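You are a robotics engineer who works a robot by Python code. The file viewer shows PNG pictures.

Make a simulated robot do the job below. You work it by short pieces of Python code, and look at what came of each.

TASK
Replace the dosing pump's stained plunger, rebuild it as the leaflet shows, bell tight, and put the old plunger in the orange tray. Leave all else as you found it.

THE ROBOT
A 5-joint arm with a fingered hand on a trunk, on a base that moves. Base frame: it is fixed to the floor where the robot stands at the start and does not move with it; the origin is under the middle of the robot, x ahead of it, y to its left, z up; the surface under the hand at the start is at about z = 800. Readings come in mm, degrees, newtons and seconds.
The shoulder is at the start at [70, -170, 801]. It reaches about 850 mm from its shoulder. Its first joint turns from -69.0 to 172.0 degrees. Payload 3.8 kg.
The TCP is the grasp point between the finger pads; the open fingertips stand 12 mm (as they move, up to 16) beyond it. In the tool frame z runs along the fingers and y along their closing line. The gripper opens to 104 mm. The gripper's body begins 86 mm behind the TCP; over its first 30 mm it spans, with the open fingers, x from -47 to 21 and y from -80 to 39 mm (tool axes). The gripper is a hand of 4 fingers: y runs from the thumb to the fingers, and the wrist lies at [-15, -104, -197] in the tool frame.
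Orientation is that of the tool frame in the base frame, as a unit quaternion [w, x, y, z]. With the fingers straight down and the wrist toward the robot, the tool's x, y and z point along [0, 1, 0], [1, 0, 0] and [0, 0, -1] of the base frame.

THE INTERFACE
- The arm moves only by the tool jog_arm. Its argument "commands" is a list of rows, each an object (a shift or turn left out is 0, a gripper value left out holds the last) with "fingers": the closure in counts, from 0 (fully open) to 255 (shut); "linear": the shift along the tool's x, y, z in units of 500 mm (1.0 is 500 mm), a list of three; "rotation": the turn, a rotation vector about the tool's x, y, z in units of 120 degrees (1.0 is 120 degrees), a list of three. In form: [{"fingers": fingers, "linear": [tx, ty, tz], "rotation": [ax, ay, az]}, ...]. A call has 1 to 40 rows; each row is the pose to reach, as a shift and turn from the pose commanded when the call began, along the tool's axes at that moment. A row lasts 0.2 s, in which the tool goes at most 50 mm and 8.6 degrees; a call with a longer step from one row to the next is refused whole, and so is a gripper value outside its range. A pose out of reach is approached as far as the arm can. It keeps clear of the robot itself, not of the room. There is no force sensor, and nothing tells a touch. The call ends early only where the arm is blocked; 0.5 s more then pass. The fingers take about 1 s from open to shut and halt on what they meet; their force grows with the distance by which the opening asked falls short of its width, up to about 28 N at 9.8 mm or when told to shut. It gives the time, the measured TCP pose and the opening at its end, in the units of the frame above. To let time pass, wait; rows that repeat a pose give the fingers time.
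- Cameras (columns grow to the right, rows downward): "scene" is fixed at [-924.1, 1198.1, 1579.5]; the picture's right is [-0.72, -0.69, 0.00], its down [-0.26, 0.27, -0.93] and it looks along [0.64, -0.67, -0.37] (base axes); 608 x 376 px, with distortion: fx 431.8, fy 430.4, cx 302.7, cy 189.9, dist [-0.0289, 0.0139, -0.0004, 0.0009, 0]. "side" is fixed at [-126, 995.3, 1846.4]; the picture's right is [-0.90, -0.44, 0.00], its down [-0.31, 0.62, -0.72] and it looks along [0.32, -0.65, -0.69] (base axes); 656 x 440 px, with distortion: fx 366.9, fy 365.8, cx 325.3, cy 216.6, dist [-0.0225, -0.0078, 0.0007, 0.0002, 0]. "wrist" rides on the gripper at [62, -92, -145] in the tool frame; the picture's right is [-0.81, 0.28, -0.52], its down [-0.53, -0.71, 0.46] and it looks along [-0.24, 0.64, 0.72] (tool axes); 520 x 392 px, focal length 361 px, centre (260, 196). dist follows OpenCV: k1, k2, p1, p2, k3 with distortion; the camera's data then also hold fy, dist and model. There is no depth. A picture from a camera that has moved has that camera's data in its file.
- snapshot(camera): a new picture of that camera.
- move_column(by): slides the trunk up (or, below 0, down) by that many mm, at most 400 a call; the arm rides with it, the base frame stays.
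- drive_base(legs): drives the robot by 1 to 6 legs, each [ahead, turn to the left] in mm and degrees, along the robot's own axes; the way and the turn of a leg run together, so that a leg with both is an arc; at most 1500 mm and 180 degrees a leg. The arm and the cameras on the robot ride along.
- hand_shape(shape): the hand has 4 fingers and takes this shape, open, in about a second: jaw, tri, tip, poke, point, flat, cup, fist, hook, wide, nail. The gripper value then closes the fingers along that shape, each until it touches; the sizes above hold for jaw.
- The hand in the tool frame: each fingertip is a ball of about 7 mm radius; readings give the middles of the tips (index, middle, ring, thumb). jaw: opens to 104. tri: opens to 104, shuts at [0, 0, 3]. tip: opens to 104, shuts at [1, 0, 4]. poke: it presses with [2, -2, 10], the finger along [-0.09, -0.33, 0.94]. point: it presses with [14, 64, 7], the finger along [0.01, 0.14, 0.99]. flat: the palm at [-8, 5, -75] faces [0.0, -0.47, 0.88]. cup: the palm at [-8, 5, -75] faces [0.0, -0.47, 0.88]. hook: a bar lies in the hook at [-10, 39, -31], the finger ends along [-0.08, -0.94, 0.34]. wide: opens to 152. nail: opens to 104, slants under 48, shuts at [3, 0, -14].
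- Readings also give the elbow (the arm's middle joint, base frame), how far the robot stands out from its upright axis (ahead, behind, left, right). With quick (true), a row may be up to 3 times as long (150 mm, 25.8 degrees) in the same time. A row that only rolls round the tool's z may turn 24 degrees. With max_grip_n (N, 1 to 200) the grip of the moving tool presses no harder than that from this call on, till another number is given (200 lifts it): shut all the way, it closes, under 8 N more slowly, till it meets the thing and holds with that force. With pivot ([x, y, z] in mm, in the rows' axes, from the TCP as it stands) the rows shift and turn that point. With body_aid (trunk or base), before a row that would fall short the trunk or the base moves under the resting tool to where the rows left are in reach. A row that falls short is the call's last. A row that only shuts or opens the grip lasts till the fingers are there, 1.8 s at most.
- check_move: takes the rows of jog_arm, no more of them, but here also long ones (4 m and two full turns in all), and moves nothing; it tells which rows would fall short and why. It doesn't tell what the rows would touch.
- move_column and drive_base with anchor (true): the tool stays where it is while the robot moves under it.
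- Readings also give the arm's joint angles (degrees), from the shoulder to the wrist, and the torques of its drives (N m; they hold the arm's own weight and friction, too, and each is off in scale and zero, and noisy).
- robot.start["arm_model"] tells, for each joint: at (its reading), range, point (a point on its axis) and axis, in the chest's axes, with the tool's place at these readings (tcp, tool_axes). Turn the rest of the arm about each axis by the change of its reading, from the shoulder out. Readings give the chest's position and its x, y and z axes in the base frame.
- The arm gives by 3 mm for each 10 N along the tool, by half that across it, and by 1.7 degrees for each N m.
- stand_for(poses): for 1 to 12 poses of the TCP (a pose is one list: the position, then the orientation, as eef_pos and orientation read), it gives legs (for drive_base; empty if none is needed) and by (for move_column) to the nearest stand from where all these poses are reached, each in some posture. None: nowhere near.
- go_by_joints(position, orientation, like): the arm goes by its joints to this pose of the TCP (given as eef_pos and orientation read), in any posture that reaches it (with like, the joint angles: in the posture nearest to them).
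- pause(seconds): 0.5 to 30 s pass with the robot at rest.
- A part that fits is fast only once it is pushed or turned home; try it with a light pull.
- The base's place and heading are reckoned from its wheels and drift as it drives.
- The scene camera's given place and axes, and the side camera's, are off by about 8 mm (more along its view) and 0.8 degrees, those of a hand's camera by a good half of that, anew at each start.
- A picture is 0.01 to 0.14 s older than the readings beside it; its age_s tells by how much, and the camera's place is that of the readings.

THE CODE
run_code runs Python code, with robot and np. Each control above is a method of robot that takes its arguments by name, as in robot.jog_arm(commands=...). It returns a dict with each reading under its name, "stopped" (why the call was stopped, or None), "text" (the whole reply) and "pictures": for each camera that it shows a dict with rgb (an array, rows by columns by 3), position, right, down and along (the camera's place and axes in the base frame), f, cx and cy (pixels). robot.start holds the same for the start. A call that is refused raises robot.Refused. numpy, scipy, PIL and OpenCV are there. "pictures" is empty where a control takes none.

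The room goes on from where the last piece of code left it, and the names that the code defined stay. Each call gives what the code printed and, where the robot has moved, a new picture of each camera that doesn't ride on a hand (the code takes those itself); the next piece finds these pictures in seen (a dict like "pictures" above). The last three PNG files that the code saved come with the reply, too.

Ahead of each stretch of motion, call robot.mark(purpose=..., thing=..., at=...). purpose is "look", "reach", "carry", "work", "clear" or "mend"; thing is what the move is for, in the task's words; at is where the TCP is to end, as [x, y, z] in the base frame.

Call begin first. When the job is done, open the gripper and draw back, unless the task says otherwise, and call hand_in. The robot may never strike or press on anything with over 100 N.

Request:
begin()

```text
The code runs in /workdir/runs/start0.
time: 0.0
eef_pos: [631.4, -103.1, 1027.8]
orientation: [-0.002, 0.707, 0.707, -0.001]
grip_width: 103.9
shape: jaw
fingertips: [[6.5, 57.6, 2.6], [-11.0, 58.6, 4.2], [-27.9, 58.9, -0.1], [-0.5, -59.0, 1.4]]
joint angles: [126.7, -4.8, 0.0, 13.6, 0.0, -103.3, 4.8]
joint torques: [14.74, 0.46, -0.25, 4.18, -0.03, 0.73, -0.05]
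elbow: [322.9, -142.2, 1028.0]
trunk travel left (down, up): [-253.0, 687.0]
robot x, y, heading: [-1.8, -0.2, 0.1]
stands out: [707.0, 272.0, 309.0, 309.0]
chest position: [0.7, 0.7, 800.7]
chest axes: [[1.0, 0.0, 0.0], [0.0, 1.0, 0.0001], [0.0, -0.0001, 1.0]]
at 0 s; pictures: scene, side
```

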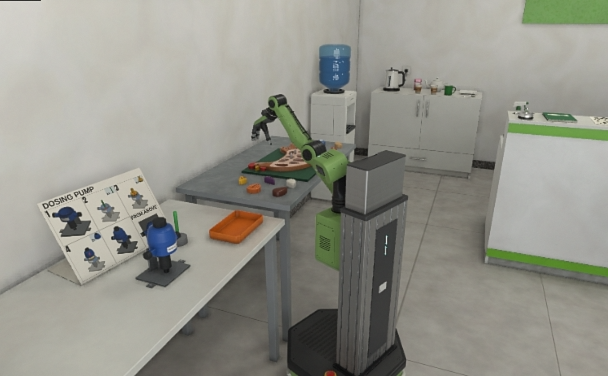

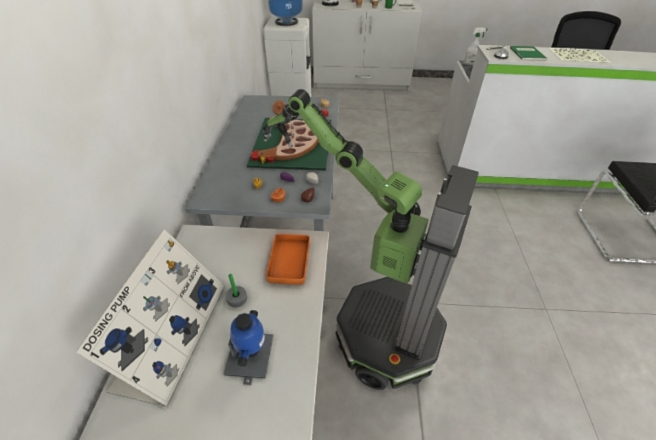

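```python
from PIL import Image
import cv2, json
print({k:(v if k!='pictures' else list(v)) for k,v in robot.start.items()})
P=robot.start['pictures']
for k,p in P.items():
    print(k,{a:(b if a!='rgb' else b.shape) for a,b in p.items()})
def crop(p,box,s,name):
    im=Image.fromarray(p['rgb'] if isinstance(p,dict) else p).crop(box)
    im=im.resize((int(im.width*s),int(im.height*s)),Image.LANCZOS); im.save(name)
crop(P['scene'],(20,150,300,310),5,'a.png')
crop(P['side'],(60,210,340,420),5,'b.png')
w=robot.snapshot(camera='wrist')
print({k:v for k,v in w.items() if k!='pictures'})
crop(w['pictures']['wrist'],(0,0,520,392),2,'c.png')
```

```text
{'stopped': None, 'text': 'time: 0.0\neef_pos: [631.4, -103.1, 1027.8]\norientation: [-0.002, 0.707, 0.707, -0.001]\ngrip_width: 103.9\nshape: jaw\nfingertips: [[6.5, 57.6, 2.6], [-11.0, 58.6, 4.2], [-27.9, 58.9, -0.1], [-0.5, -59.0, 1.4]]\njoint angles: [126.7, -4.8, 0.0, 13.6, 0.0, -103.3, 4.8]\njoint torques: [14.74, 0.46, -0.25, 4.18, -0.03, 0.73, -0.05]\nelbow: [322.9, -142.2, 1028.0]\ntrunk travel left (down, up): [-253.0, 687.0]\nrobot x, y, heading: [-1.8, -0.2, 0.1]\nstands out: [707.0, 272.0, 309.0, 309.0]\nchest position: [0.7, 0.7, 800.7]\nchest axes: [[1.0, 0.0, 0.0], [0.0, 1.0, 0.0001], [0.0, -0.0001, 1.0]]', 'time': 0.0, 'eef_pos': [631.4, -103.1, 1027.8], 'orientation': [-0.002, 0.707, 0.707, -0.001], 'grip_width': 103.9, 'shape': 'jaw', 'fingertips': [[6.5, 57.6, 2.6], [-11.0, 58.6, 4.2], [-27.9, 58.9, -0.1], [-0.5, -59.0, 1.4]], 'joint angles': [126.7, -4.8, 0.0, 13.6, 0.0, -103.3, 4.8], 'joint torques': [14.74, 0.46, -0.25, 4.18, -0.03, 0.73, -0.05], 'elbow': [322.9, -142.2, 1028.0], 'trunk travel left (down, up)': [-253.0, 687.0], 'robot x, y, heading': [-1.8, -0.2, 0.1], 'stands out': [707.0, 272.0, 309.0, 309.0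], 'chest position': [0.7, 0.7, 800.7], 'chest axes': [[1.0, 0.0, 0.0], [0.0, 1.0, 0.0001], [0.0, -0.0001, 1.0]], 'pictures': ['scene', 'wrist', 'side'], 'arm_model': {'at': [126.73, -4.76, 0.0, 13.62, 0.0, -103.35, 4.76], 'range': [[-66.0, 170.0], [-23.0, 147.0], [0.0, 0.0], [2.0, 144.0], [0.0, 0.0], [-115.0, 115.0], [-172.0, 172.0]], 'point': [[70.0, -100.3, 0.1], [70.0, -169.5, 0.1], [151.3, -161.0, 60.8], [323.4, -141.3, 226.2], [403.9, -133.4, 276.9], [526.3, -117.8, 424.9], [559.4, -117.8, 381.0]], 'axis': [[0.0, -1.0, 0.0001], [0.598, -0.0001, -0.8015], [0.0, 0.0, 0.0], [0.0665, -0.9965, 0.0497], [0.0, 0.0, 0.0], [0.0665, -0.9965, 0.0497], [0.6019, 0.0003, -0.7986]], 'slides': [False, False, False, False, False, False, False], 'tcp': [630.8, -102.8, 227.7], 'tool_axes': [[-0.0003, 1.0, 0.0002], [1.0, 0.0003, 0.0001], [0.0001, 0.0002, -1.0]]}}
scene {'position': array([-924.1, 1198.1, 1579.5]), 'right': array([-0.7215, -0.6924,  0.    ]), 'down': array([-0.2571,  0.2679, -0.9285]), 'along': array([ 0.6429, -0.67  , -0.3713]), 'f': 431.8, 'cx': 302.7, 'cy': 189.9, 'fy': 430.4, 'dist': array([-0.0289,  0.0139, -0.0004,  0.0009,  0.    ]), 'model': 'radial', 'age_s': 0.076, 'rgb': (376, 608, 3)}
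wrist {'position': array([ 538.9,  -41.1, 1172. ]), 'right': array([ 0.2734, -0.8105,  0.5181]), 'down': array([-0.7135, -0.5321, -0.4559]), 'along': array([ 0.6451, -0.245 , -0.7238]), 'f': 360.9, 'cx': 260.0, 'cy': 196.0, 'age_s': 0.017, 'rgb': (392, 520, 3)}
side {'position': array([-126. ,  995.3, 1846.4]), 'right': array([-0.8974, -0.4413,  0.    ]), 'down': array([-0.3055,  0.6213, -0.7216]), 'along': array([ 0.3184, -0.6475, -0.6923]), 'f': 366.9, 'cx': 325.3, 'cy': 216.6, 'fy': 365.8, 'dist': array([-0.0225, -0.0078,  0.0007,  0.0002,  0.    ]), 'model': 'radial', 'age_s': 0.102, 'rgb': (440, 656, 3)}
{'stopped': None, 'text': 'taken', 'taken': ''}
at 0 s; pictures: a.png, b.png, c.png
```

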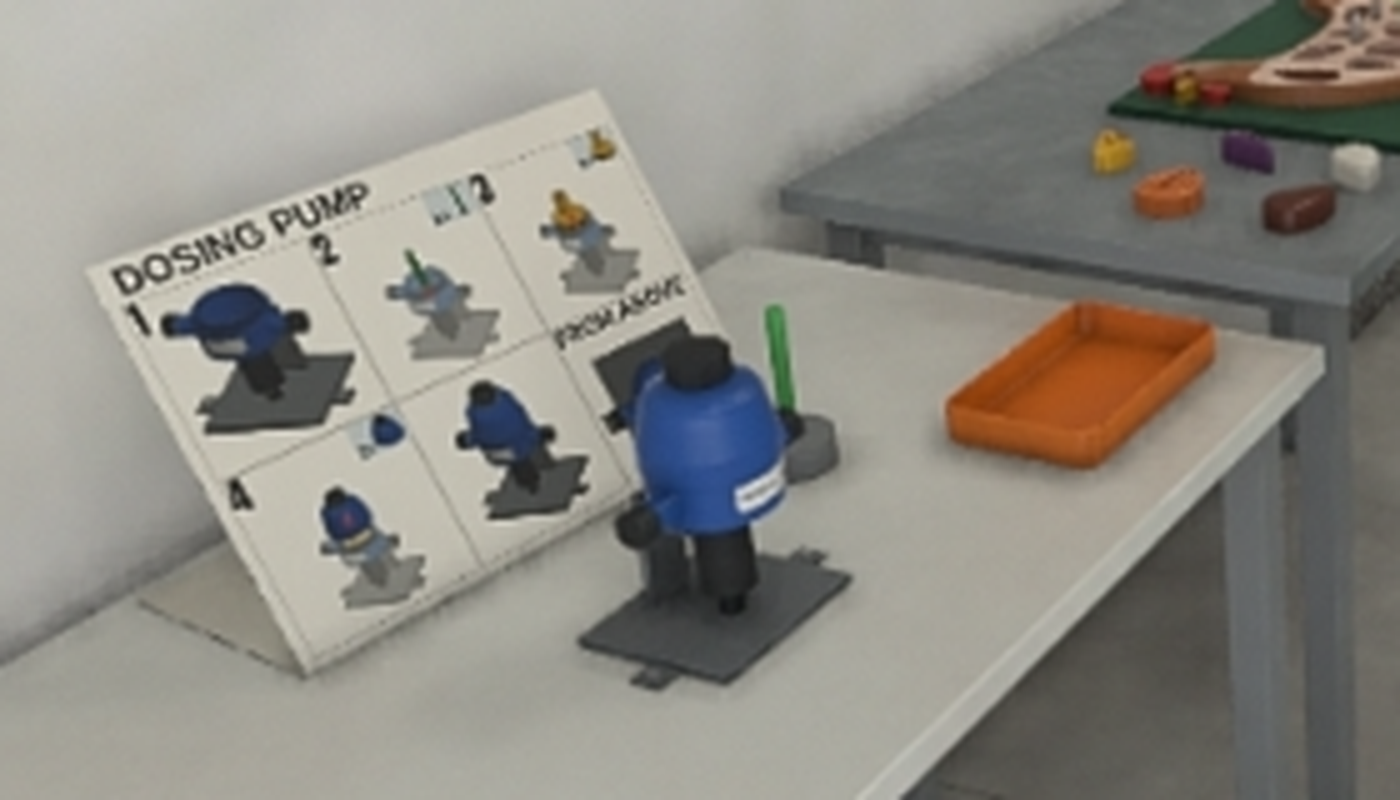

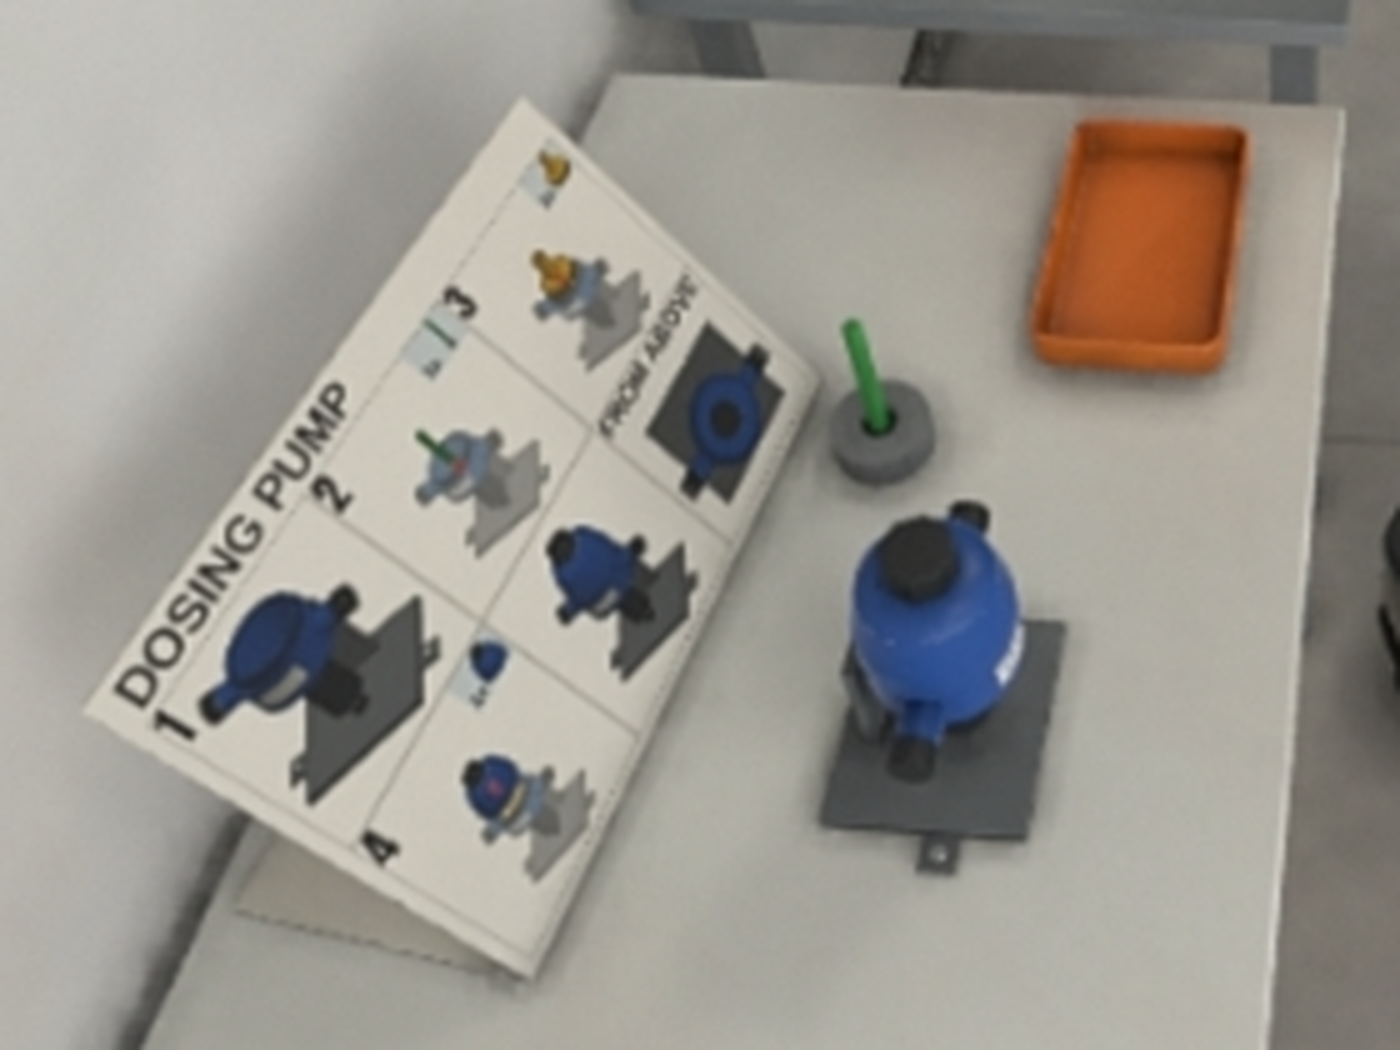

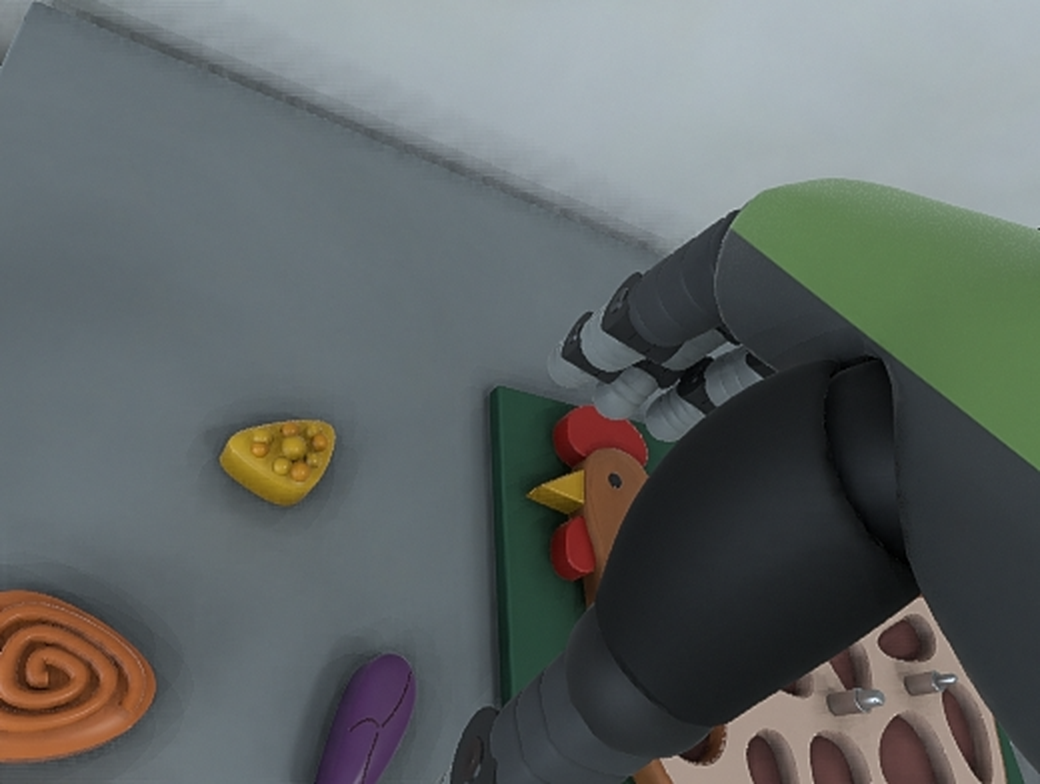

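```python
from scipy.spatial.transform import Rotation as Rot
from scipy.optimize import least_squares
def ray(p,u,v):
    K=np.array([[p['f'],0,p['cx']],[0,p.get('fy',p['f']),p['cy']],[0,0,1]])
    d=np.array(p.get('dist',np.zeros(5)),float)
    x,y=cv2.undistortPoints(np.array([[[u,v]]],float),K,d)[0,0]
    r=x*np.array(p['right'])+y*np.array(p['down'])+np.array(p['along'])
    return np.array(p['position'],float),r/np.linalg.norm(r)
def proj(p,X):
    X=np.atleast_2d(X).astype(float)-p['position']
    c=np.stack([X@p['right'],X@p['down'],X@p['along']],1)
    K=np.array([[p['f'],0,p['cx']],[0,p.get('fy',p['f']),p['cy']],[0,0,1]])
    d=np.array(p.get('dist',np.zeros(5)),float)
    return cv2.projectPoints(c,np.zeros(3),np.zeros(3),K,d)[0][:,0]
def tri(*obs):
    A=np.zeros((3,3));b=np.zeros(3);R=[]
    for p,u,v in obs:
        o,r=ray(p,u,v);M=np.eye(3)-np.outer(r,r);A+=M;b+=M@o;R.append((o,M))
    X=np.linalg.solve(A,b)
    return X.round(1),[round(float(np.linalg.norm(M@(X-o))),1) for o,M in R]
def onz(p,u,v,z):
    o,r=ray(p,u,v);return (o+r*(z-o[2])/r[2]).round(1)
S,D=P['scene'],P['side']
def a(u,v):return (S,20+u/5-0.5,150+v/5-0.5)
def b(u,v):return (D,60+u/5-0.5,210+v/5-0.5)
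pts={'knob':(a(696,350),b(916,550)),'plungertop':(a(775,308),b(852,323)),
'table corner near':(a(1324,347),b(1343,110)),'table corner far':(a(748,248),b(612,75)),
'leaf TL':(a(85,272),b(85,712)),'leaf TR':(a(596,89),b(524,97)),'leaf BL':(a(307,676),b(534,980)),
'plate1':(a(580,641),b(822,823)),'plate2':(a(725,682),b(1027,838)),'plate3':(a(851,575),b(1066,622)),
'tab':(a(654,678),b(938,856)),'port':(a(637,527),b(912,757)),
'tray1':(a(946,405),b(1034,335)),'tray2':(a(1092,432),b(1226,342)),'tray3':(a(1216,322),b(1249,127)),'tray4':(a(1080,300),b(1078,121)),
'graycorner':(a(1350,280),b(1350,15))}
for k,v in pts.items(): print(k,tri(*v))
```

```text
knob (array([299.9, 617.3, 964. ]), [10.9, 10.9])
plungertop (array([470.1, 467.4, 890.1]), [11.6, 11.6])
table corner near (array([325.8,  28.4, 749.9]), [13.7, 13.7])
table corner far (array([901.6, 263.4, 748.8]), [16.1, 16.1])
leaf TL (array([ 569.9,  892.2, 1027.4]), [10.3, 10.3])
leaf TR (array([ 681.7,  486.8, 1022.8]), [11.4, 11.4])
leaf BL (array([429. , 854.5, 766.9]), [10.4, 10.4])
plate1 (array([339.9, 709.2, 765.3]), [11.1, 11.1])
plate2 (array([227.5, 663.4, 763.7]), [9.9, 9.9])
plate3 (array([280.1, 534.7, 764.8]), [10.6, 10.6])
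tab (array([268.7, 693.6, 761.6]), [11.2, 11.2])
port (array([272.5, 686. , 871.6]), [9.9, 9.9])
tray1 (array([410.3, 362.9, 788.7]), [12.3, 12.3])
tray2 (array([283.3, 312.8, 792.9]), [9.8, 9.8])
tray3 (array([368. , 114.6, 790.5]), [12.7, 12.7])
tray4 (array([494.7, 164.9, 787.4]), [14.4, 14.4])
graycorner (array([355.2, -38.3, 786.5]), [9.5, 9.5])
at 0 s; pictures: none, as the robot has not moved
```

```python
AM=robot.start['arm_model']
IDX=[0,1,3,5,6]
q0=np.array(AM['at'])[IDX]; PT=np.array(AM['point'])[IDX]; AX=np.array(AM['axis'])[IDX]; AX/=np.linalg.norm(AX,axis=1)[:,None]
RNG=np.array(AM['range'])[IDX]
R0=np.array(AM['tool_axes']).T; u_,_,v_=np.linalg.svd(R0); R0=u_@v_; T0=np.array(AM['tcp'])
def rod(k,t):
    K=np.array([[0,-k[2],k[1]],[k[2],0,-k[0]],[-k[1],k[0],0]]);return np.eye(3)+np.sin(t)*K+(1-np.cos(t))*K@K
def fk(q,pts=False):
    R=np.eye(3);t=np.zeros(3);J=[]
    for i in range(5):
        J.append(R@PT[i]+t)
        Ri=rod(AX[i],np.radians(q[i]-q0[i])); t=t+R@(PT[i]-Ri@PT[i]); R=R@Ri
    return (R@T0+t,R@R0,J) if pts else (R@T0+t,R@R0)
print(fk(q0,True))
print('roll axis in tool',R0.T@AX[4],'wrist',R0.T@(PT[3]-T0))
print(fk([0,0,0,0,0],True))
for ang in [2,4,6,10,20,-4,-10,-20]:
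    r=robot.check_move(commands=[{'rotation':[0,0,ang/120]}]); print(ang,r['text'])
r=robot.check_move(commands=[{'rotation':[0,0,a_/120]} for a_ in range(1,21)]); print(r)
```

```text
(array([ 630.8, -102.8,  227.7]), array([[-3.00009979e-04,  9.99999950e-01,  9.99699930e-05],
       [ 9.99999935e-01,  2.99989979e-04,  2.00014986e-04],
       [ 1.99984986e-04,  1.00029993e-04, -9.99999975e-01]]), [array([ 7.000e+01, -1.003e+02,  1.000e-01]), array([ 7.000e+01, -1.695e+02,  1.000e-01]), array([ 323.4, -141.3,  226.2]), array([ 526.3, -117.8,  424.9]), array([ 559.4, -117.8,  381. ])])
roll axis in tool [-4.02831160e-05  6.01806437e-01  7.98641979e-01] wrist [ -14.92921094 -104.48476871 -197.21344216]
(array([  34.78300219, -154.60991256, -843.17070973]), array([[-6.55618502e-05,  7.98705559e-01, -6.01722050e-01],
       [ 9.99999991e-01, -1.65023585e-05, -1.30861708e-04],
       [-1.14449807e-04, -6.01722053e-01, -7.98705551e-01]]), [array([ 7.000e+01, -1.003e+02,  1.000e-01]), array([ 6.99944539e+01, -1.69499999e+02,  1.11058470e-01]), array([  99.66333101, -169.52730358, -339.37055662]), array([  70.0004961 , -169.51079786, -622.78274047]), array([  70.01515015, -169.53659253, -677.76291071])])
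2 every row is in reach
fingertips at the last pose, as now bent (base frame): [[689.0, -99.0, 1025.0], [689.0, -116.0, 1024.0], [689.0, -133.0, 1028.0], [572.0, -101.0, 1026.0]]
4 every row is in reach
fingertips at the last pose, as now bent (base frame): [[689.0, -101.0, 1025.0], [689.0, -118.0, 1024.0], [688.0, -135.0, 1028.0], [572.0, -99.0, 1026.0]]
6 would fall short: row 1 (row 1: joint 3 at its end (1 is at the shoulder); short by 1.0 mm and 4.0 degrees; no clear posture reaches the last pose from here; with body_aid the robot looks for a place from which the rows are in reach)
fingertips at the last pose, as now bent (base frame): [[689.0, -103.0, 1025.0], [688.0, -120.0, 1024.0], [687.0, -137.0, 1028.0], [572.0, -97.0, 1026.0]]
10 would fall short: row 1 (row 1: joint 3 at its end (1 is at the shoulder); short by 2.0 mm and 7.0 degrees; no clear posture reaches the last pose from here; with body_aid the robot looks for a place from which the rows are in reach)
fingertips at the last pose, as now bent (base frame): [[689.0, -107.0, 1025.0], [687.0, -124.0, 1024.0], [684.0, -141.0, 1028.0], [573.0, -93.0, 1026.0]]
20 would fall short: row 1 (row 1: joint 3 at its end (1 is at the shoulder); short by 1.0 mm and 17.0 degrees; no clear posture reaches the last pose from here; with body_aid the robot looks for a place from which the rows are in reach)
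fingertips at the last pose, as now bent (base frame): [[687.0, -117.0, 1025.0], [683.0, -134.0, 1024.0], [677.0, -150.0, 1028.0], [575.0, -83.0, 1026.0]]
-4 would fall short: row 1 (row 1: the arm is stretched; short by 1.0 mm and 3.0 degrees; no clear posture reaches the last pose from here; it does with the tool turned by [1.0, -15.0, 0.0] degrees about the base axes; with body_aid the robot looks for a place from which the rows are in reach)
fingertips at the last pose, as now bent (base frame): [[688.0, -93.0, 1025.0], [690.0, -110.0, 1024.0], [692.0, -127.0, 1028.0], [572.0, -107.0, 1026.0]]
-10 would fall short: row 1 (row 1: the arm is stretched; short by 2.0 mm and 8.0 degrees; the last pose is in reach with the trunk moved by 350.0 mm; with body_aid the robot looks for a place from which the rows are in reach)
fingertips at the last pose, as now bent (base frame): [[687.0, -87.0, 1025.0], [691.0, -104.0, 1024.0], [694.0, -120.0, 1028.0], [573.0, -113.0, 1026.0]]
-20 would fall short: row 1 (row 1: the arm is stretched; short by 1.0 mm and 19.0 degrees; no clear posture reaches the last pose from here; with body_aid the robot looks for a place from which the rows are in reach)
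fingertips at the last pose, as now bent (base frame): [[683.0, -78.0, 1025.0], [690.0, -93.0, 1024.0], [696.0, -109.0, 1028.0], [575.0, -123.0, 1026.0]]
{'stopped': None, 'text': 'would fall short: row 6, 7, 8, 9, 10, 11, 12, 13, 14, 15, 16, 17, 18, 19, 20 (row 6: joint 3 at its end (1 is at the shoulder); short by 2.0 mm and 3.0 degrees; no clear posture reaches the last pose from here; with body_aid the robot looks for a place from which the rows are in reach)\nfingertips at the last pose, as now bent (base frame): [[687.0, -117.0, 1025.0], [683.0, -134.0, 1024.0], [677.0, -150.0, 1028.0], [575.0, -83.0, 1026.0]]', 'would fall short': 'row 6, 7, 8, 9, 10, 11, 12, 13, 14, 15, 16, 17, 18, 19, 20 (row 6: joint 3 at its end (1 is at the shoulder); short by 2.0 mm and 3.0 degrees; no clear posture reaches the last pose from here; with body_aid the robot looks for a place from which the rows are in reach)', 'fingertips at the last pose, as now bent (base frame)': [[687.0, -117.0, 1025.0], [683.0, -134.0, 1024.0], [677.0, -150.0, 1028.0], [575.0, -83.0, 1026.0]], 'pictures': {}}
at 0 s; pictures: scene, side
```

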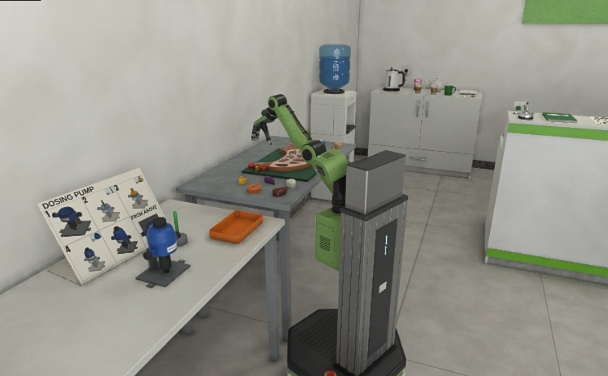

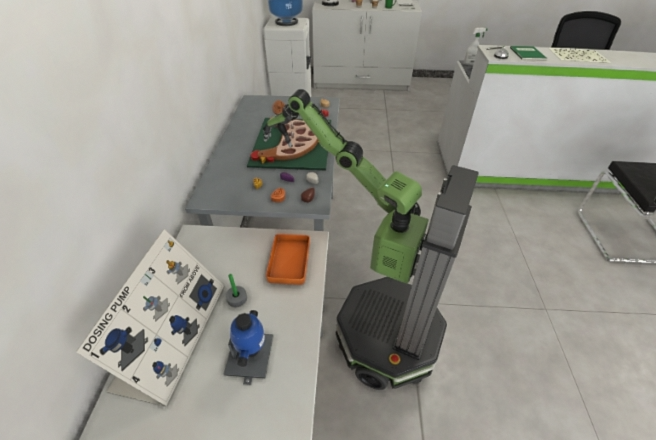

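```python
SH=np.array([70,-169.5,0.1]); WT=R0.T@(PT[3]-T0); AT=R0.T@AX[4]
# analytic: zero pose
pz,Rz0,Jz=fk([0,0,0,0,0],True)
E0=Jz[2]-SH; F0=Jz[3]-Jz[2]
Ry=lambda t:rod(np.array([0,-1.,0]),t); Rx=lambda t:rod(np.array([-1.,0,0]),t); Rzz=lambda t:rod(np.array([0,0,1.]),t)
print(fk([0,30,0,0,0],True)[2][3], SH+Rx(np.radians(30))@(E0+F0))
def arm_w(W):
    d=W-SH; L=np.linalg.norm(d); l1=np.linalg.norm(E0); l2=np.linalg.norm(F0)
    c=(L*L-l1*l1-l2*l2)/(2*l1*l2)
    if abs(c)>1: return []
    off=np.arctan2(E0[0],-E0[2])-np.arctan2(F0[0],-F0[2])
    q4=np.arccos(c)+off
    v=E0+Ry(q4)@F0
    s=d[1]/v[2]
    if abs(s)>1: return []
    out=[]
    for q2 in (np.arcsin(s),np.pi-np.arcsin(s)):
        w=Rx(q2)@v
        q1=np.arctan2(d[0],-d[2])-np.arctan2(w[0],-w[2]); q1=(q1+np.pi*0.7)%(2*np.pi)-np.pi*0.7
        out.append((q1,q2,q4))
    return out
def ik_res(p,R,lim=True):
    W=p+R@WT; a=R@AT; res=[]
    for q1,q2,q4 in arm_w(W):
        Rf=Ry(q1)@Rx(q2)@Ry(q4); al=Rf.T@a
        q6=np.arctan2(al[0],-al[2]); e=np.arcsin(al[1])
        M=(Rf@Ry(q6)).T@R@Rz0.T
        q7=-np.arctan2(M[1,0]-M[0,1],M[0,0]+M[1,1])
        q=np.degrees([q1,q2,q4,q6,q7])
        if not lim or (np.all(q>=RNG[:,0]) and np.all(q<=RNG[:,1])): res.append((q,np.degrees(e)))
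    return res
print(ik_res(T0,R0)); qq=[40,20,60,-50,70]; print(ik_res(*fk(qq)))
Rdown=np.array([[0,1,0],[1,0,0],[0,0,-1.]])
def Rtool(yaw,tilt=0,roll=0):
    # tilt>0: fingers lean back toward the robot (roll axis toward vertical)
    return Rzz(np.radians(yaw))@rod(np.array([0,1.,0]),np.radians(tilt))@Rdown@rod(np.array([0,1.,0]),np.radians(roll))
print(Rtool(0,37)@AT)
best=[]
yaws=np.arange(-180,181,3)
for x in range(100,900,100):
  for y in range(-900,200,100):
    zs=np.arange(-560,420,30)
    Em=np.full((len(zs),len(yaws)),np.nan)
    for i,z in enumerate(zs):
      for j,yw in enumerate(yaws):
        if yw<-130 or yw>50: continue
        r=ik_res(np.array([x,y,z],float),Rtool(yw))
        if r: Em[i,j]=min(abs(e) for q,e in r)
    ok=Em<2.0
    sp=[(ok[max(i-1,0):i+2].any(0).sum()*3,zs[i]) for i in range(len(zs))]
    best.append((max(sp),ok.any(0).sum()*3,x,y))
best.sort(reverse=True); print(best[:20])
```

```text
[  70.01154418 -480.95624966 -539.32539606] [  70.0004961  -480.95072145 -539.3268779 ]
[(array([ 126.77297336,   -4.76817561,   13.52582779, -103.29306304,
          4.76506266]), np.float64(-0.002167522289243897))]
[(array([ 40.00637026,  19.99580852,  59.99548871, -49.99356997,
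        69.9917099 ]), np.float64(-0.010525472119483202))]
[-1.07505406e-05 -4.02831160e-05 -9.99999999e-01]
[((np.int64(84), np.int64(-470)), np.int64(84), 300, -400), ((np.int64(81), np.int64(-530)), np.int64(87), 300, -500), ((np.int64(60), np.int64(-500)), np.int64(75), 400, -500), ((np.int64(57), np.int64(-530)), np.int64(63), 200, -600), ((np.int64(48), np.int64(-260)), np.int64(75), 500, -300), ((np.int64(48), np.int64(-500)), np.int64(75), 200, -400), ((np.int64(48), np.int64(-530)), np.int64(54), 100, -700), ((np.int64(45), np.int64(-320)), np.int64(84), 500, -400), ((np.int64(45), np.int64(-530)), np.int64(63), 400, -600), ((np.int64(42), np.int64(-380)), np.int64(57), 400, -300), ((np.int64(42), np.int64(-530)), np.int64(42), 200, -500), ((np.int64(36), np.int64(-290)), np.int64(42), 400, -200), ((np.int64(36), np.int64(-350)), np.int64(84), 500, -500), ((np.int64(33), np.int64(-470)), np.int64(36), 200, -700), ((np.int64(30), np.int64(40)), np.int64(84), 600, -500), ((np.int64(30), np.int64(-20)), np.int64(45), 300, -800), ((np.int64(30), np.int64(-410)), np.int64(51), 400, -400), ((np.int64(27), np.int64(-260)), np.int64(102), 500, -600), ((np.int64(27), np.int64(-530)), np.int64(27), 200, -300), ((np.int64(24), np.int64(-170)), np.int64(63), 600, -400)]
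at 0 s; pictures: none, as the robot has not moved
```

```python
l1=np.linalg.norm(E0); l2=np.linalg.norm(F0); OFF=np.arctan2(E0[0],-E0[2])-np.arctan2(F0[0],-F0[2])
def ikv(p,R):
    # vectorised; p (...,3), R (...,3,3) -> q(...,5), e(...), valid ; first branch and second
    W=p+R@WT; a=R@AT; d=W-SH; L2=(d*d).sum(-1)
    c=(L2-l1*l1-l2*l2)/(2*l1*l2); ok=np.abs(c)<=1
    q4=np.arccos(np.clip(c,-1,1))+OFF
    vx=E0[0]+np.cos(q4)*F0[0]-np.sin(q4)*F0[2]; vz=E0[2]+np.sin(q4)*F0[0]+np.cos(q4)*F0[2]
    s=d[...,1]/vz; ok&=np.abs(s)<=1
    outs=[]
    for br in (0,1):
        q2=np.arcsin(np.clip(s,-1,1)); q2=q2 if br==0 else np.pi-q2
        wz=vz*np.cos(q2)
        q1=np.arctan2(d[...,0],-d[...,2])-np.arctan2(vx,-wz); q1=(q1+np.pi*0.7)%(2*np.pi)-np.pi*0.7
        def unY(v,t): return np.stack([np.cos(t)*v[...,0]+np.sin(t)*v[...,2],v[...,1],-np.sin(t)*v[...,0]+np.cos(t)*v[...,2]],-1)
        def unX(v,t): return np.stack([v[...,0],np.cos(t)*v[...,1]-np.sin(t)*v[...,2],np.sin(t)*v[...,1]+np.cos(t)*v[...,2]],-1)
        un=lambda v:unY(unX(unY(v,q1),q2),q4)
        al=un(a+0*d); q6=np.arctan2(al[...,0],-al[...,2]); e=np.arcsin(np.clip(al[...,1],-1,1))
        xl=unY(un(R[...,:,0]+0*d),q6); q7=np.arctan2(xl[...,0],xl[...,1])
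        q=np.degrees(np.stack([q1,q2,q4,q6,q7],-1))
        outs.append((q,np.degrees(e),ok&np.all(q>=RNG[:,0]+2,-1)&np.all(q<=RNG[:,1]-2,-1)))
    return outs
print(ikv(*fk(qq))[0])
def runlen(ok):
    c=np.zeros(ok.shape[:-1],int);m=c.copy();en=c.copy()
    for j in range(ok.shape[-1]):
        c=(c+1)*ok[...,j]; en=np.where(c>m,j,en); m=np.maximum(m,c)
    return m,en
yaws=np.arange(-180,180,3.)
G=np.stack(np.meshgrid(np.arange(100,760,25.),np.arange(-800,100,25.),np.arange(-530,100,20.),indexing='ij'),-1).reshape(-1,3)
for tilt in [0,10,15,20,25,30]:
    Rs=np.array([Rtool(y,tilt) for y in yaws])
    res=[]
    for br in (0,):
        q,e,ok=ikv(G[:,None,:],Rs[None])[br]
        m,en=runlen(ok&(np.abs(e)<1.5))
        for i in np.argsort(-m)[:4]:
            print(tilt,G[i],m[i]*3,yaws[en[i]-m[i]+1],yaws[en[i]],q[i,en[i]-m[i]+1].round(),q[i,en[i]].round())
```

```text
(array([ 40.00655714,  19.99580852,  59.99548871, -49.99374558,
        69.98789081]), np.float64(-0.010514373169765171), np.True_)
0 [ 275. -425. -490.] 78 -111.0 -36.0 [ -17.   36.  112. -110.  117.] [-49.  62. 118. -51.  91.]
0 [ 275. -450. -510.] 66 -93.0 -30.0 [-24.  40. 110. -93. 108.] [-49.  63. 110. -39.  86.]
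0 [ 400. -550. -490.] 63 -168.0 -108.0 [ 44.  34.  21. -99. 137.] [  9.  39.  75. -93.  98.]
0 [ 275. -425. -510.] 60 -51.0 6.0 [-40.  49. 116. -62.  88.] [-53.  69. 104. -10.  65.]
10 [ 200. -325. -470.] 87 -99.0 -15.0 [ -35.   32.  135. -107.  116.] [-62.  66. 133. -50.  80.]
10 [ 200. -350. -510.] 69 -90.0 -24.0 [-39.  35. 126. -92. 111.] [-56.  55. 124. -49.  75.]
10 [ 500. -500. -430.] 66 -174.0 -111.0 [  56.   30.   20. -102.  145.] [  30.   33.   66. -101.   93.]
10 [ 500. -500. -450.] 63 -165.0 -105.0 [ 53.  29.  22. -99. 138.] [ 28.  32.  65. -96.  89.]
15 [ 150. -300. -490.] 87 -99.0 -15.0 [-46.  30. 136. -97. 120.] [-63.  53. 134. -52.  67.]
15 [ 550. -475. -390.] 72 -174.0 -105.0 [  63.   27.   18. -102.  147.] [  39.   30.   61. -102.   85.]
15 [ 550. -475. -370.] 66 -168.0 -105.0 [  57.   28.   32. -110.  141.] [  40.   31.   63. -105.   85.]
15 [ 175. -300. -510.] 63 -105.0 -45.0 [-39.  26. 130. -99. 120.] [-50.  37. 131. -69.  76.]
20 [ 575. -400. -470.] 72 -156.0 -87.0 [ 50.  20.  29. -95. 139.] [ 37.  22.  53. -88.  74.]
20 [ 125. -275. -530.] 69 -108.0 -42.0 [-49.  23. 130. -89. 125.] [-56.  32. 129. -63.  70.]
20 [ 575. -500. -290.] 69 -180.0 -114.0 [  76.   30.   13. -106.  150.] [  55.   33.   51. -109.   86.]
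20 [ 575. -375. -410.] 66 -147.0 -84.0 [  44.   19.   54. -111.  132.] [  36.   22.   68. -100.   72.]
25 [ 625. -350. -430.] 87 -156.0 -72.0 [ 56.  16.  29. -95. 142.] [ 48.  18.  43. -87.  59.]
25 [ 600. -325. -490.] 84 -150.0 -69.0 [ 47.  13.  36. -92. 139.] [ 41.  16.  46. -82.  59.]
25 [ 125. -225. -510.] 81 -129.0 -51.0 [-48.  14. 136. -96. 139.] [-52.  21. 136. -77.  68.]
25 [ 625. -450. -290.] 81 -168.0 -90.0 [  75.   25.   15. -102.  143.] [  63.   28.   39. -100.   65.]
30 [ 675. -300. -290.] 132 -162.0 -33.0 [  66.   12.   38. -111.  151.] [ 76.  14.  16. -86.  20.]
30 [ 650. -250. -390.] 120 -159.0 -42.0 [  52.    7.   47. -106.  153.] [ 56.  10.  39. -89.  34.]
30 [ 675. -300. -310.] 120 -159.0 -42.0 [  65.   12.   37. -108.  148.] [ 74.  14.  17. -85.  29.]
30 [ 600. -225. -450.] 117 -162.0 -48.0 [  38.    5.   61. -106.  159.] [ 40.   8.  57. -93.  43.]
at 0 s; pictures: none, as the robot has not moved
```

```python
def avg(cam,n=8):
    ps=[robot.snapshot(camera=cam)['pictures'][cam] for _ in range(n)]
    p=dict(ps[-1]); p['rgb']=np.mean([q['rgb'] for q in ps],0).round().astype(np.uint8); return p
S1=avg('scene'); D1=avg('side')
print(np.abs(S1['rgb'].astype(int)-S['rgb']).mean())
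crop(S1,(125,200,205,295),11,'a.png'); crop(D1,(210,265,290,395),8,'b.png')
im=Image.new('RGB',(1400,800))
im.paste(Image.fromarray(S1['rgb']).crop((240,85,310,165)).resize((700,800),Image.LANCZOS),(0,0))
im.paste(Image.fromarray(D1['rgb']).crop((252,80,322,160)).resize((700,800),Image.LANCZOS),(700,0)); im.save('c.png')
```

```text
0.6074211459499813
at 0 s; pictures: a.png, b.png, c.png
```

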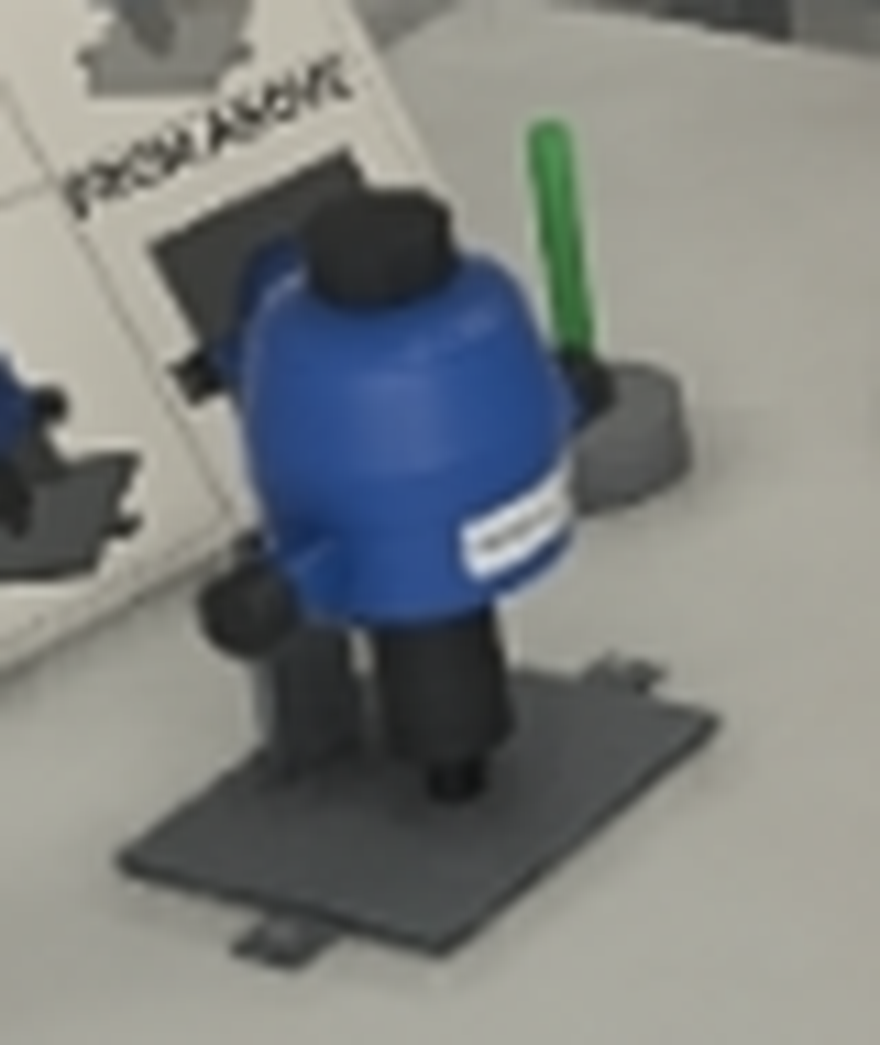

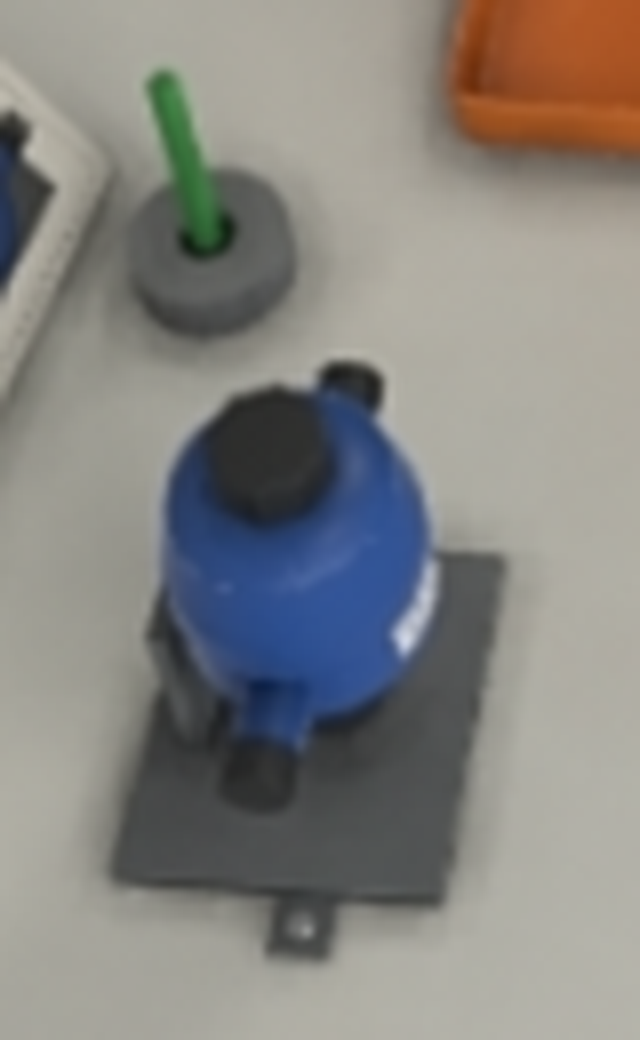

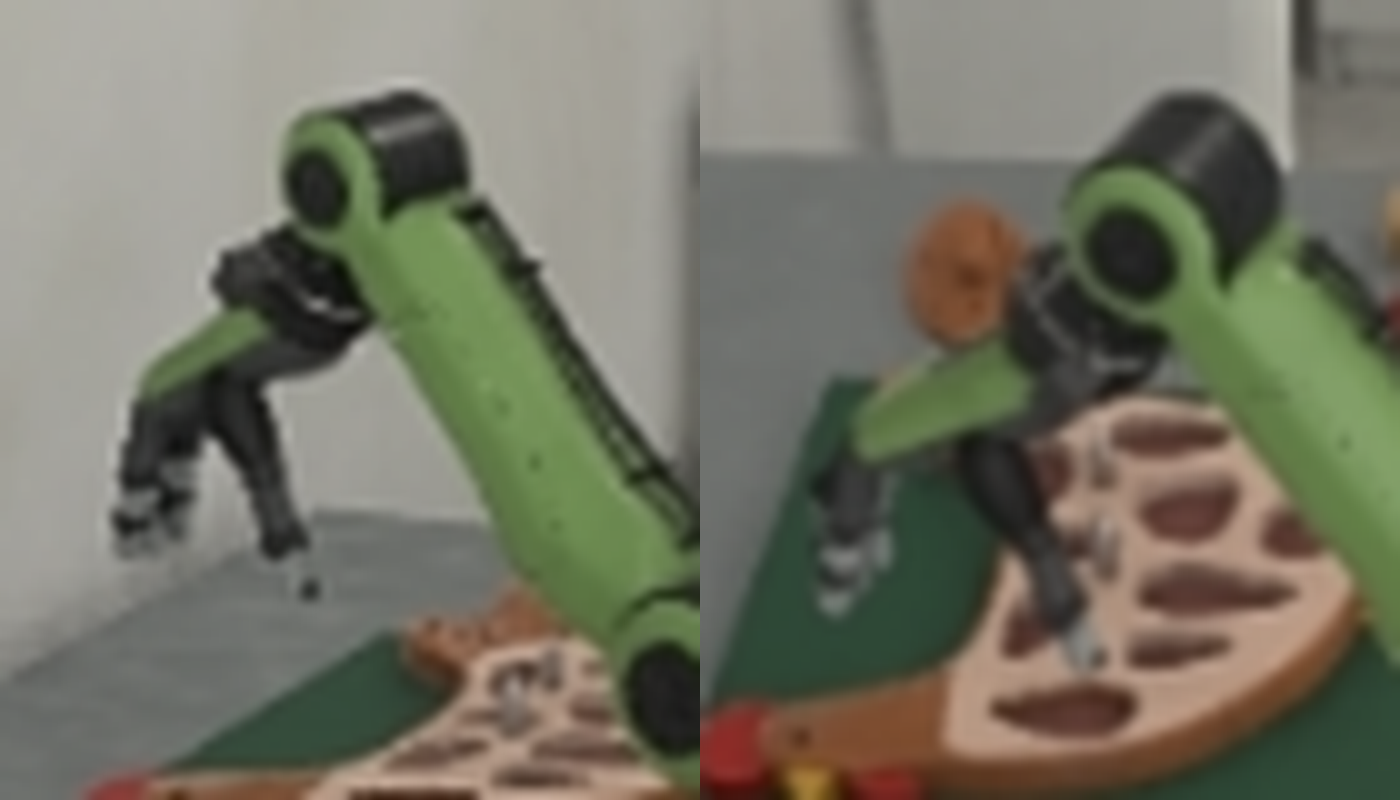

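```python
def adj(p,x):
    q=dict(p); Rm=Rot.from_rotvec(np.radians(x[3:6])).as_matrix()
    q['position']=np.array(p['position'])+x[:3]
    B=np.array([p['right'],p['down'],p['along']]).T; u_,_,v_=np.linalg.svd(B); B=Rm@(u_@v_)
    q['right'],q['down'],q['along']=B.T; return q
corr=[(v[0][1:],v[1][1:]) for k,v in pts.items() if k not in('knob','port','graycorner')]
known=[((572.4,-103.6,1026.4),(269.5,142.8),(290,145)),((689,-96.6,1025.2),(252.6,138.6),(265,139.2))]
X0=np.array([tri((S,*c[0]),(D,*c[1]))[0] for c in corr])
def fres(x):
    s=adj(S,x[:6]);d=adj(D,x[6:12]);X=x[12:].reshape(-1,3)
    r=[(proj(s,X)-[c[0] for c in corr]).ravel()/0.5,(proj(d,X)-[c[1] for c in corr]).ravel()/0.5]
    for K,us,ud in known: r+=[(proj(s,K)[0]-us)/0.6,(proj(d,K)[0]-ud)/0.6]
    r+=[x[:3]/6,x[3:6]/0.5,x[6:9]/6,x[9:12]/0.5]
    z=X[:,2]; r+=[np.array([z[1]-z[2],z[6]-z[7],z[7]-z[8],z[10]-z[11],z[11]-z[12],z[12]-z[13],z[3]-z[4],z[1]-z[7]+6])/2]
    return np.concatenate(r)
sol=least_squares(fres,np.r_[np.zeros(12),X0.ravel()]); print(sol.x[:12].round(2),sol.cost)
xS,xD=sol.x[:6],sol.x[6:12]; Sc=adj(S1,xS); Dc=adj(D1,xD)
for k,v in pts.items(): print(k,tri((Sc,*v[0][1:]),(Dc,*v[1][1:])))
yaws=np.arange(-180,90,3.)
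G=np.stack(np.meshgrid(np.arange(150,700,25.),np.arange(-700,0,25.),np.arange(-520,-150,20.),indexing='ij'),-1).reshape(-1,3)
for tilt in [0,8]:
    acc={}
    Es=[];OK=[]
    for ro in [-15,-10,-5,0,5,10,15]:
        Rs=np.array([Rtool(y,tilt,ro) for y in yaws])
        q,e,ok=ikv(G[:,None,:],Rs[None])[0]; Es.append(np.where(ok,e,np.nan).astype(np.float32))
    Es=np.array(Es)
    for n in (1,2,3):
        sub=Es[3-n:4+n]; ok=(np.nanmin(np.nan_to_num(sub,nan=99),0)<0.3)&(np.nanmax(np.nan_to_num(sub,nan=-99),0)>-0.3)
        m,en=runlen(ok)
        print('tilt',tilt,'roll',5*n,[(tuple(G[i].astype(int).tolist()),int(m[i]*3),int(yaws[en[i]])) for i in np.argsort(-m)[:8]])
```

```text
[-0.08 -0.8  -1.86  0.33 -0.23  0.52  1.84  1.82  1.23 -0.27 -0.12 -0.24] 4.893427450685968
knob (array([305.5, 621.7, 965.2]), [1.2, 1.2])
plungertop (array([475.2, 473. , 892.9]), [0.0, 0.0])
table corner near (array([328.3,  39.3, 757. ]), [0.5, 0.5])
table corner far (array([906.6, 270.6, 753.4]), [0.6, 0.6])
leaf TL (array([ 580.4,  896.4, 1025.9]), [0.1, 0.1])
leaf TR (array([ 686.6,  492.6, 1025.9]), [0.7, 0.7])
leaf BL (array([438.1, 858.7, 765. ]), [0.6, 0.6])
plate1 (array([347.3, 713.3, 764.9]), [0.4, 0.4])
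plate2 (array([233.9, 667.5, 764. ]), [0.3, 0.3])
plate3 (array([285.9, 539.6, 766.5]), [0.3, 0.3])
tab (array([275.6, 697.7, 761.5]), [0.9, 0.9])
port (array([278.8, 690.1, 872. ]), [0.1, 0.1])
tray1 (array([414.9, 369.2, 792.4]), [0.2, 0.2])
tray2 (array([287.3, 319.9, 797.2]), [1.7, 1.7])
tray3 (array([370.6, 124.3, 796.8]), [0.1, 0.1])
tray4 (array([497.6, 173.7, 793.2]), [1.1, 1.1])
graycorner (array([356.1, -25. , 795.1]), [3.9, 3.9])
tilt 0 roll 5 [((400, -550, -480), 54, -111), ((375, -525, -520), 51, -93), ((350, -475, -500), 45, -87), ((250, -375, -420), 42, -45), ((300, -400, -480), 42, 15), ((275, -450, -520), 42, -33), ((275, -300, -440), 42, 21), ((275, -400, -460), 39, -36)]
tilt 0 roll 10 [((400, -550, -480), 90, -93), ((300, -400, -480), 87, 27), ((275, -425, -480), 84, -36), ((275, -450, -500), 84, -33), ((300, -425, -480), 81, -6), ((375, -525, -520), 81, -78), ((325, -475, -520), 78, -63), ((275, -400, -440), 75, -30)]
tilt 0 roll 15 [((300, -450, -500), 123, -15), ((300, -450, -480), 120, -12), ((375, -525, -520), 117, -60), ((375, -550, -520), 114, -69), ((275, -500, -520), 114, 21), ((300, -475, -520), 111, -36), ((325, -400, -460), 111, 39), ((275, -475, -520), 111, -24)]
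tilt 8 roll 5 [((225, -375, -500), 69, 27), ((450, -525, -520), 57, -108), ((225, -325, -460), 54, -6), ((425, -450, -520), 54, -87), ((450, -500, -520), 51, -99), ((475, -550, -400), 51, -126), ((475, -525, -440), 48, -114), ((450, -475, -500), 48, -96)]
tilt 8 roll 10 [((225, -375, -500), 147, 36), ((225, -350, -480), 126, 6), ((225, -375, -520), 96, -30), ((450, -500, -520), 96, -78), ((450, -475, -500), 90, -75), ((425, -450, -520), 90, -69), ((475, -525, -440), 90, -93), ((275, -375, -520), 90, -48)]
tilt 8 roll 15 [((225, -375, -500), 180, 39), ((225, -375, -520), 150, 0), ((225, -400, -520), 141, 12), ((225, -425, -520), 132, 39), ((225, -450, -520), 129, 48), ((425, -450, -520), 126, -51), ((225, -350, -480), 126, 6), ((450, -475, -500), 126, -57)]
at 0 s; pictures: none, as the robot has not moved
```

```python
import matplotlib; matplotlib.use('Agg'); import matplotlib.pyplot as plt
yaws=np.arange(-180,90,2.); rolls=np.arange(-25,25.1,1)
cands=[((225,-375,-500),8),((250,-400,-500),6),((275,-425,-500),4),((300,-450,-490),0),((275,-450,-510),4),((450,-490,-510),8)]
fig,axs=plt.subplots(2,6,figsize=(22,10))
for k,(p,tilt) in enumerate(cands):
    Rs=np.array([[Rtool(y,tilt,r) for y in yaws] for r in rolls])
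    q,e,ok=ikv(np.array(p,float),Rs)[0]
    ax=axs[0,k]; ax.imshow(np.where(ok,e,np.nan),extent=(-180,90,-25,25),origin='lower',aspect='auto',vmin=-10,vmax=10,cmap='RdBu'); ax.contour(yaws,rolls,np.where(ok,e,np.nan),[-1.5,0,1.5],colors=['g','k','g']); ax.set_title(str((p,tilt))); ax.grid(); ax.set_facecolor('0.6')
    zs=np.arange(-720,-300,10.)
    Rs=np.array([Rtool(y,0,0) for y in yaws]); PP=np.array([[p[0],p[1],z] for z in zs],float)
    q,e,ok=ikv(PP[:,None],Rs[None])[0]
    ax=axs[1,k]; ax.imshow(np.where(ok,e,np.nan),extent=(-180,90,-720,-300),origin='lower',aspect='auto',vmin=-10,vmax=10,cmap='RdBu'); ax.contour(yaws,zs,np.where(ok,e,np.nan),[-1.5,0,1.5],colors=['g','k','g']); ax.grid(); ax.set_facecolor('0.6')
plt.tight_layout(); plt.savefig('a.png',dpi=80)
```

```text
Traceback (most recent call last):
  File "code8", line 2, in <module>
    import matplotlib; matplotlib.use('Agg'); import matplotlib.pyplot as plt
    ^^^^^^^^^^^^^^^^^
ModuleNotFoundError: No module named 'matplotlib'
at 0 s; pictures: none, as the robot has not moved
```

```python
def heat(e,ok,xs,ys,title,W=400,H=380,xt=30,yt=10):
    im=np.zeros(e.shape+(3,),np.uint8); t=np.clip(e/10,-1,1)
    im[...,0]=255*(1-np.clip(t,0,1)); im[...,2]=255*(1+np.clip(t,-1,0)); im[...,1]=255*(1-np.abs(t))
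    im[np.abs(e)<1.5]=(0,200,0); im[np.abs(e)<0.4]=(0,80,0); im[~ok]=150
    im=np.ascontiguousarray(cv2.resize(im[::-1],(W,H),interpolation=cv2.INTER_NEAREST))
    for x in np.arange(np.ceil(xs[0]/xt)*xt,xs[-1],xt):
        u=int((x-xs[0])/(xs[-1]-xs[0])*W); cv2.line(im,(u,0),(u,H),(60,60,60),1); cv2.putText(im,str(int(x)),(u+1,H-4),0,0.35,(0,0,0))
    for y in np.arange(np.ceil(ys[0]/yt)*yt,ys[-1],yt):
        v=H-int((y-ys[0])/(ys[-1]-ys[0])*H); cv2.line(im,(0,v),(W,v),(60,60,60),1); cv2.putText(im,str(int(y)),(1,v-2),0,0.35,(0,0,0))
    cv2.putText(im,title,(40,14),0,0.5,(0,0,0)); return im
yaws=np.arange(-180,90,1.); rolls=np.arange(-25,25.1,.5)
cands=[((225,-375,-500),8),((275,-425,-500),4),((300,-450,-490),0),((450,-490,-510),8)]
cols=[]
for k,(p,tilt) in enumerate(cands):
    Rs=np.array([Rtool(0,tilt,r) for r in rolls])[:,None]; Rs=np.array([Rzz(np.radians(y)) for y in yaws])[None]@Rs
    q,e,ok=ikv(np.array(p,float),Rs)[0]; A=heat(e,ok,yaws,rolls,str((p,tilt)))
    zs=np.arange(-740,-300,4.)
    Rs=np.array([Rtool(y,0,0) for y in yaws]); PP=np.array([[p[0],p[1],z] for z in zs],float)
    q,e,ok=ikv(PP[:,None],Rs[None])[0]; cols.append(np.vstack([A,heat(e,ok,yaws,zs,'z',yt=50)]))
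Image.fromarray(np.hstack(cols)).save('a.png')
```

```text
at 0 s; pictures: a.png
```

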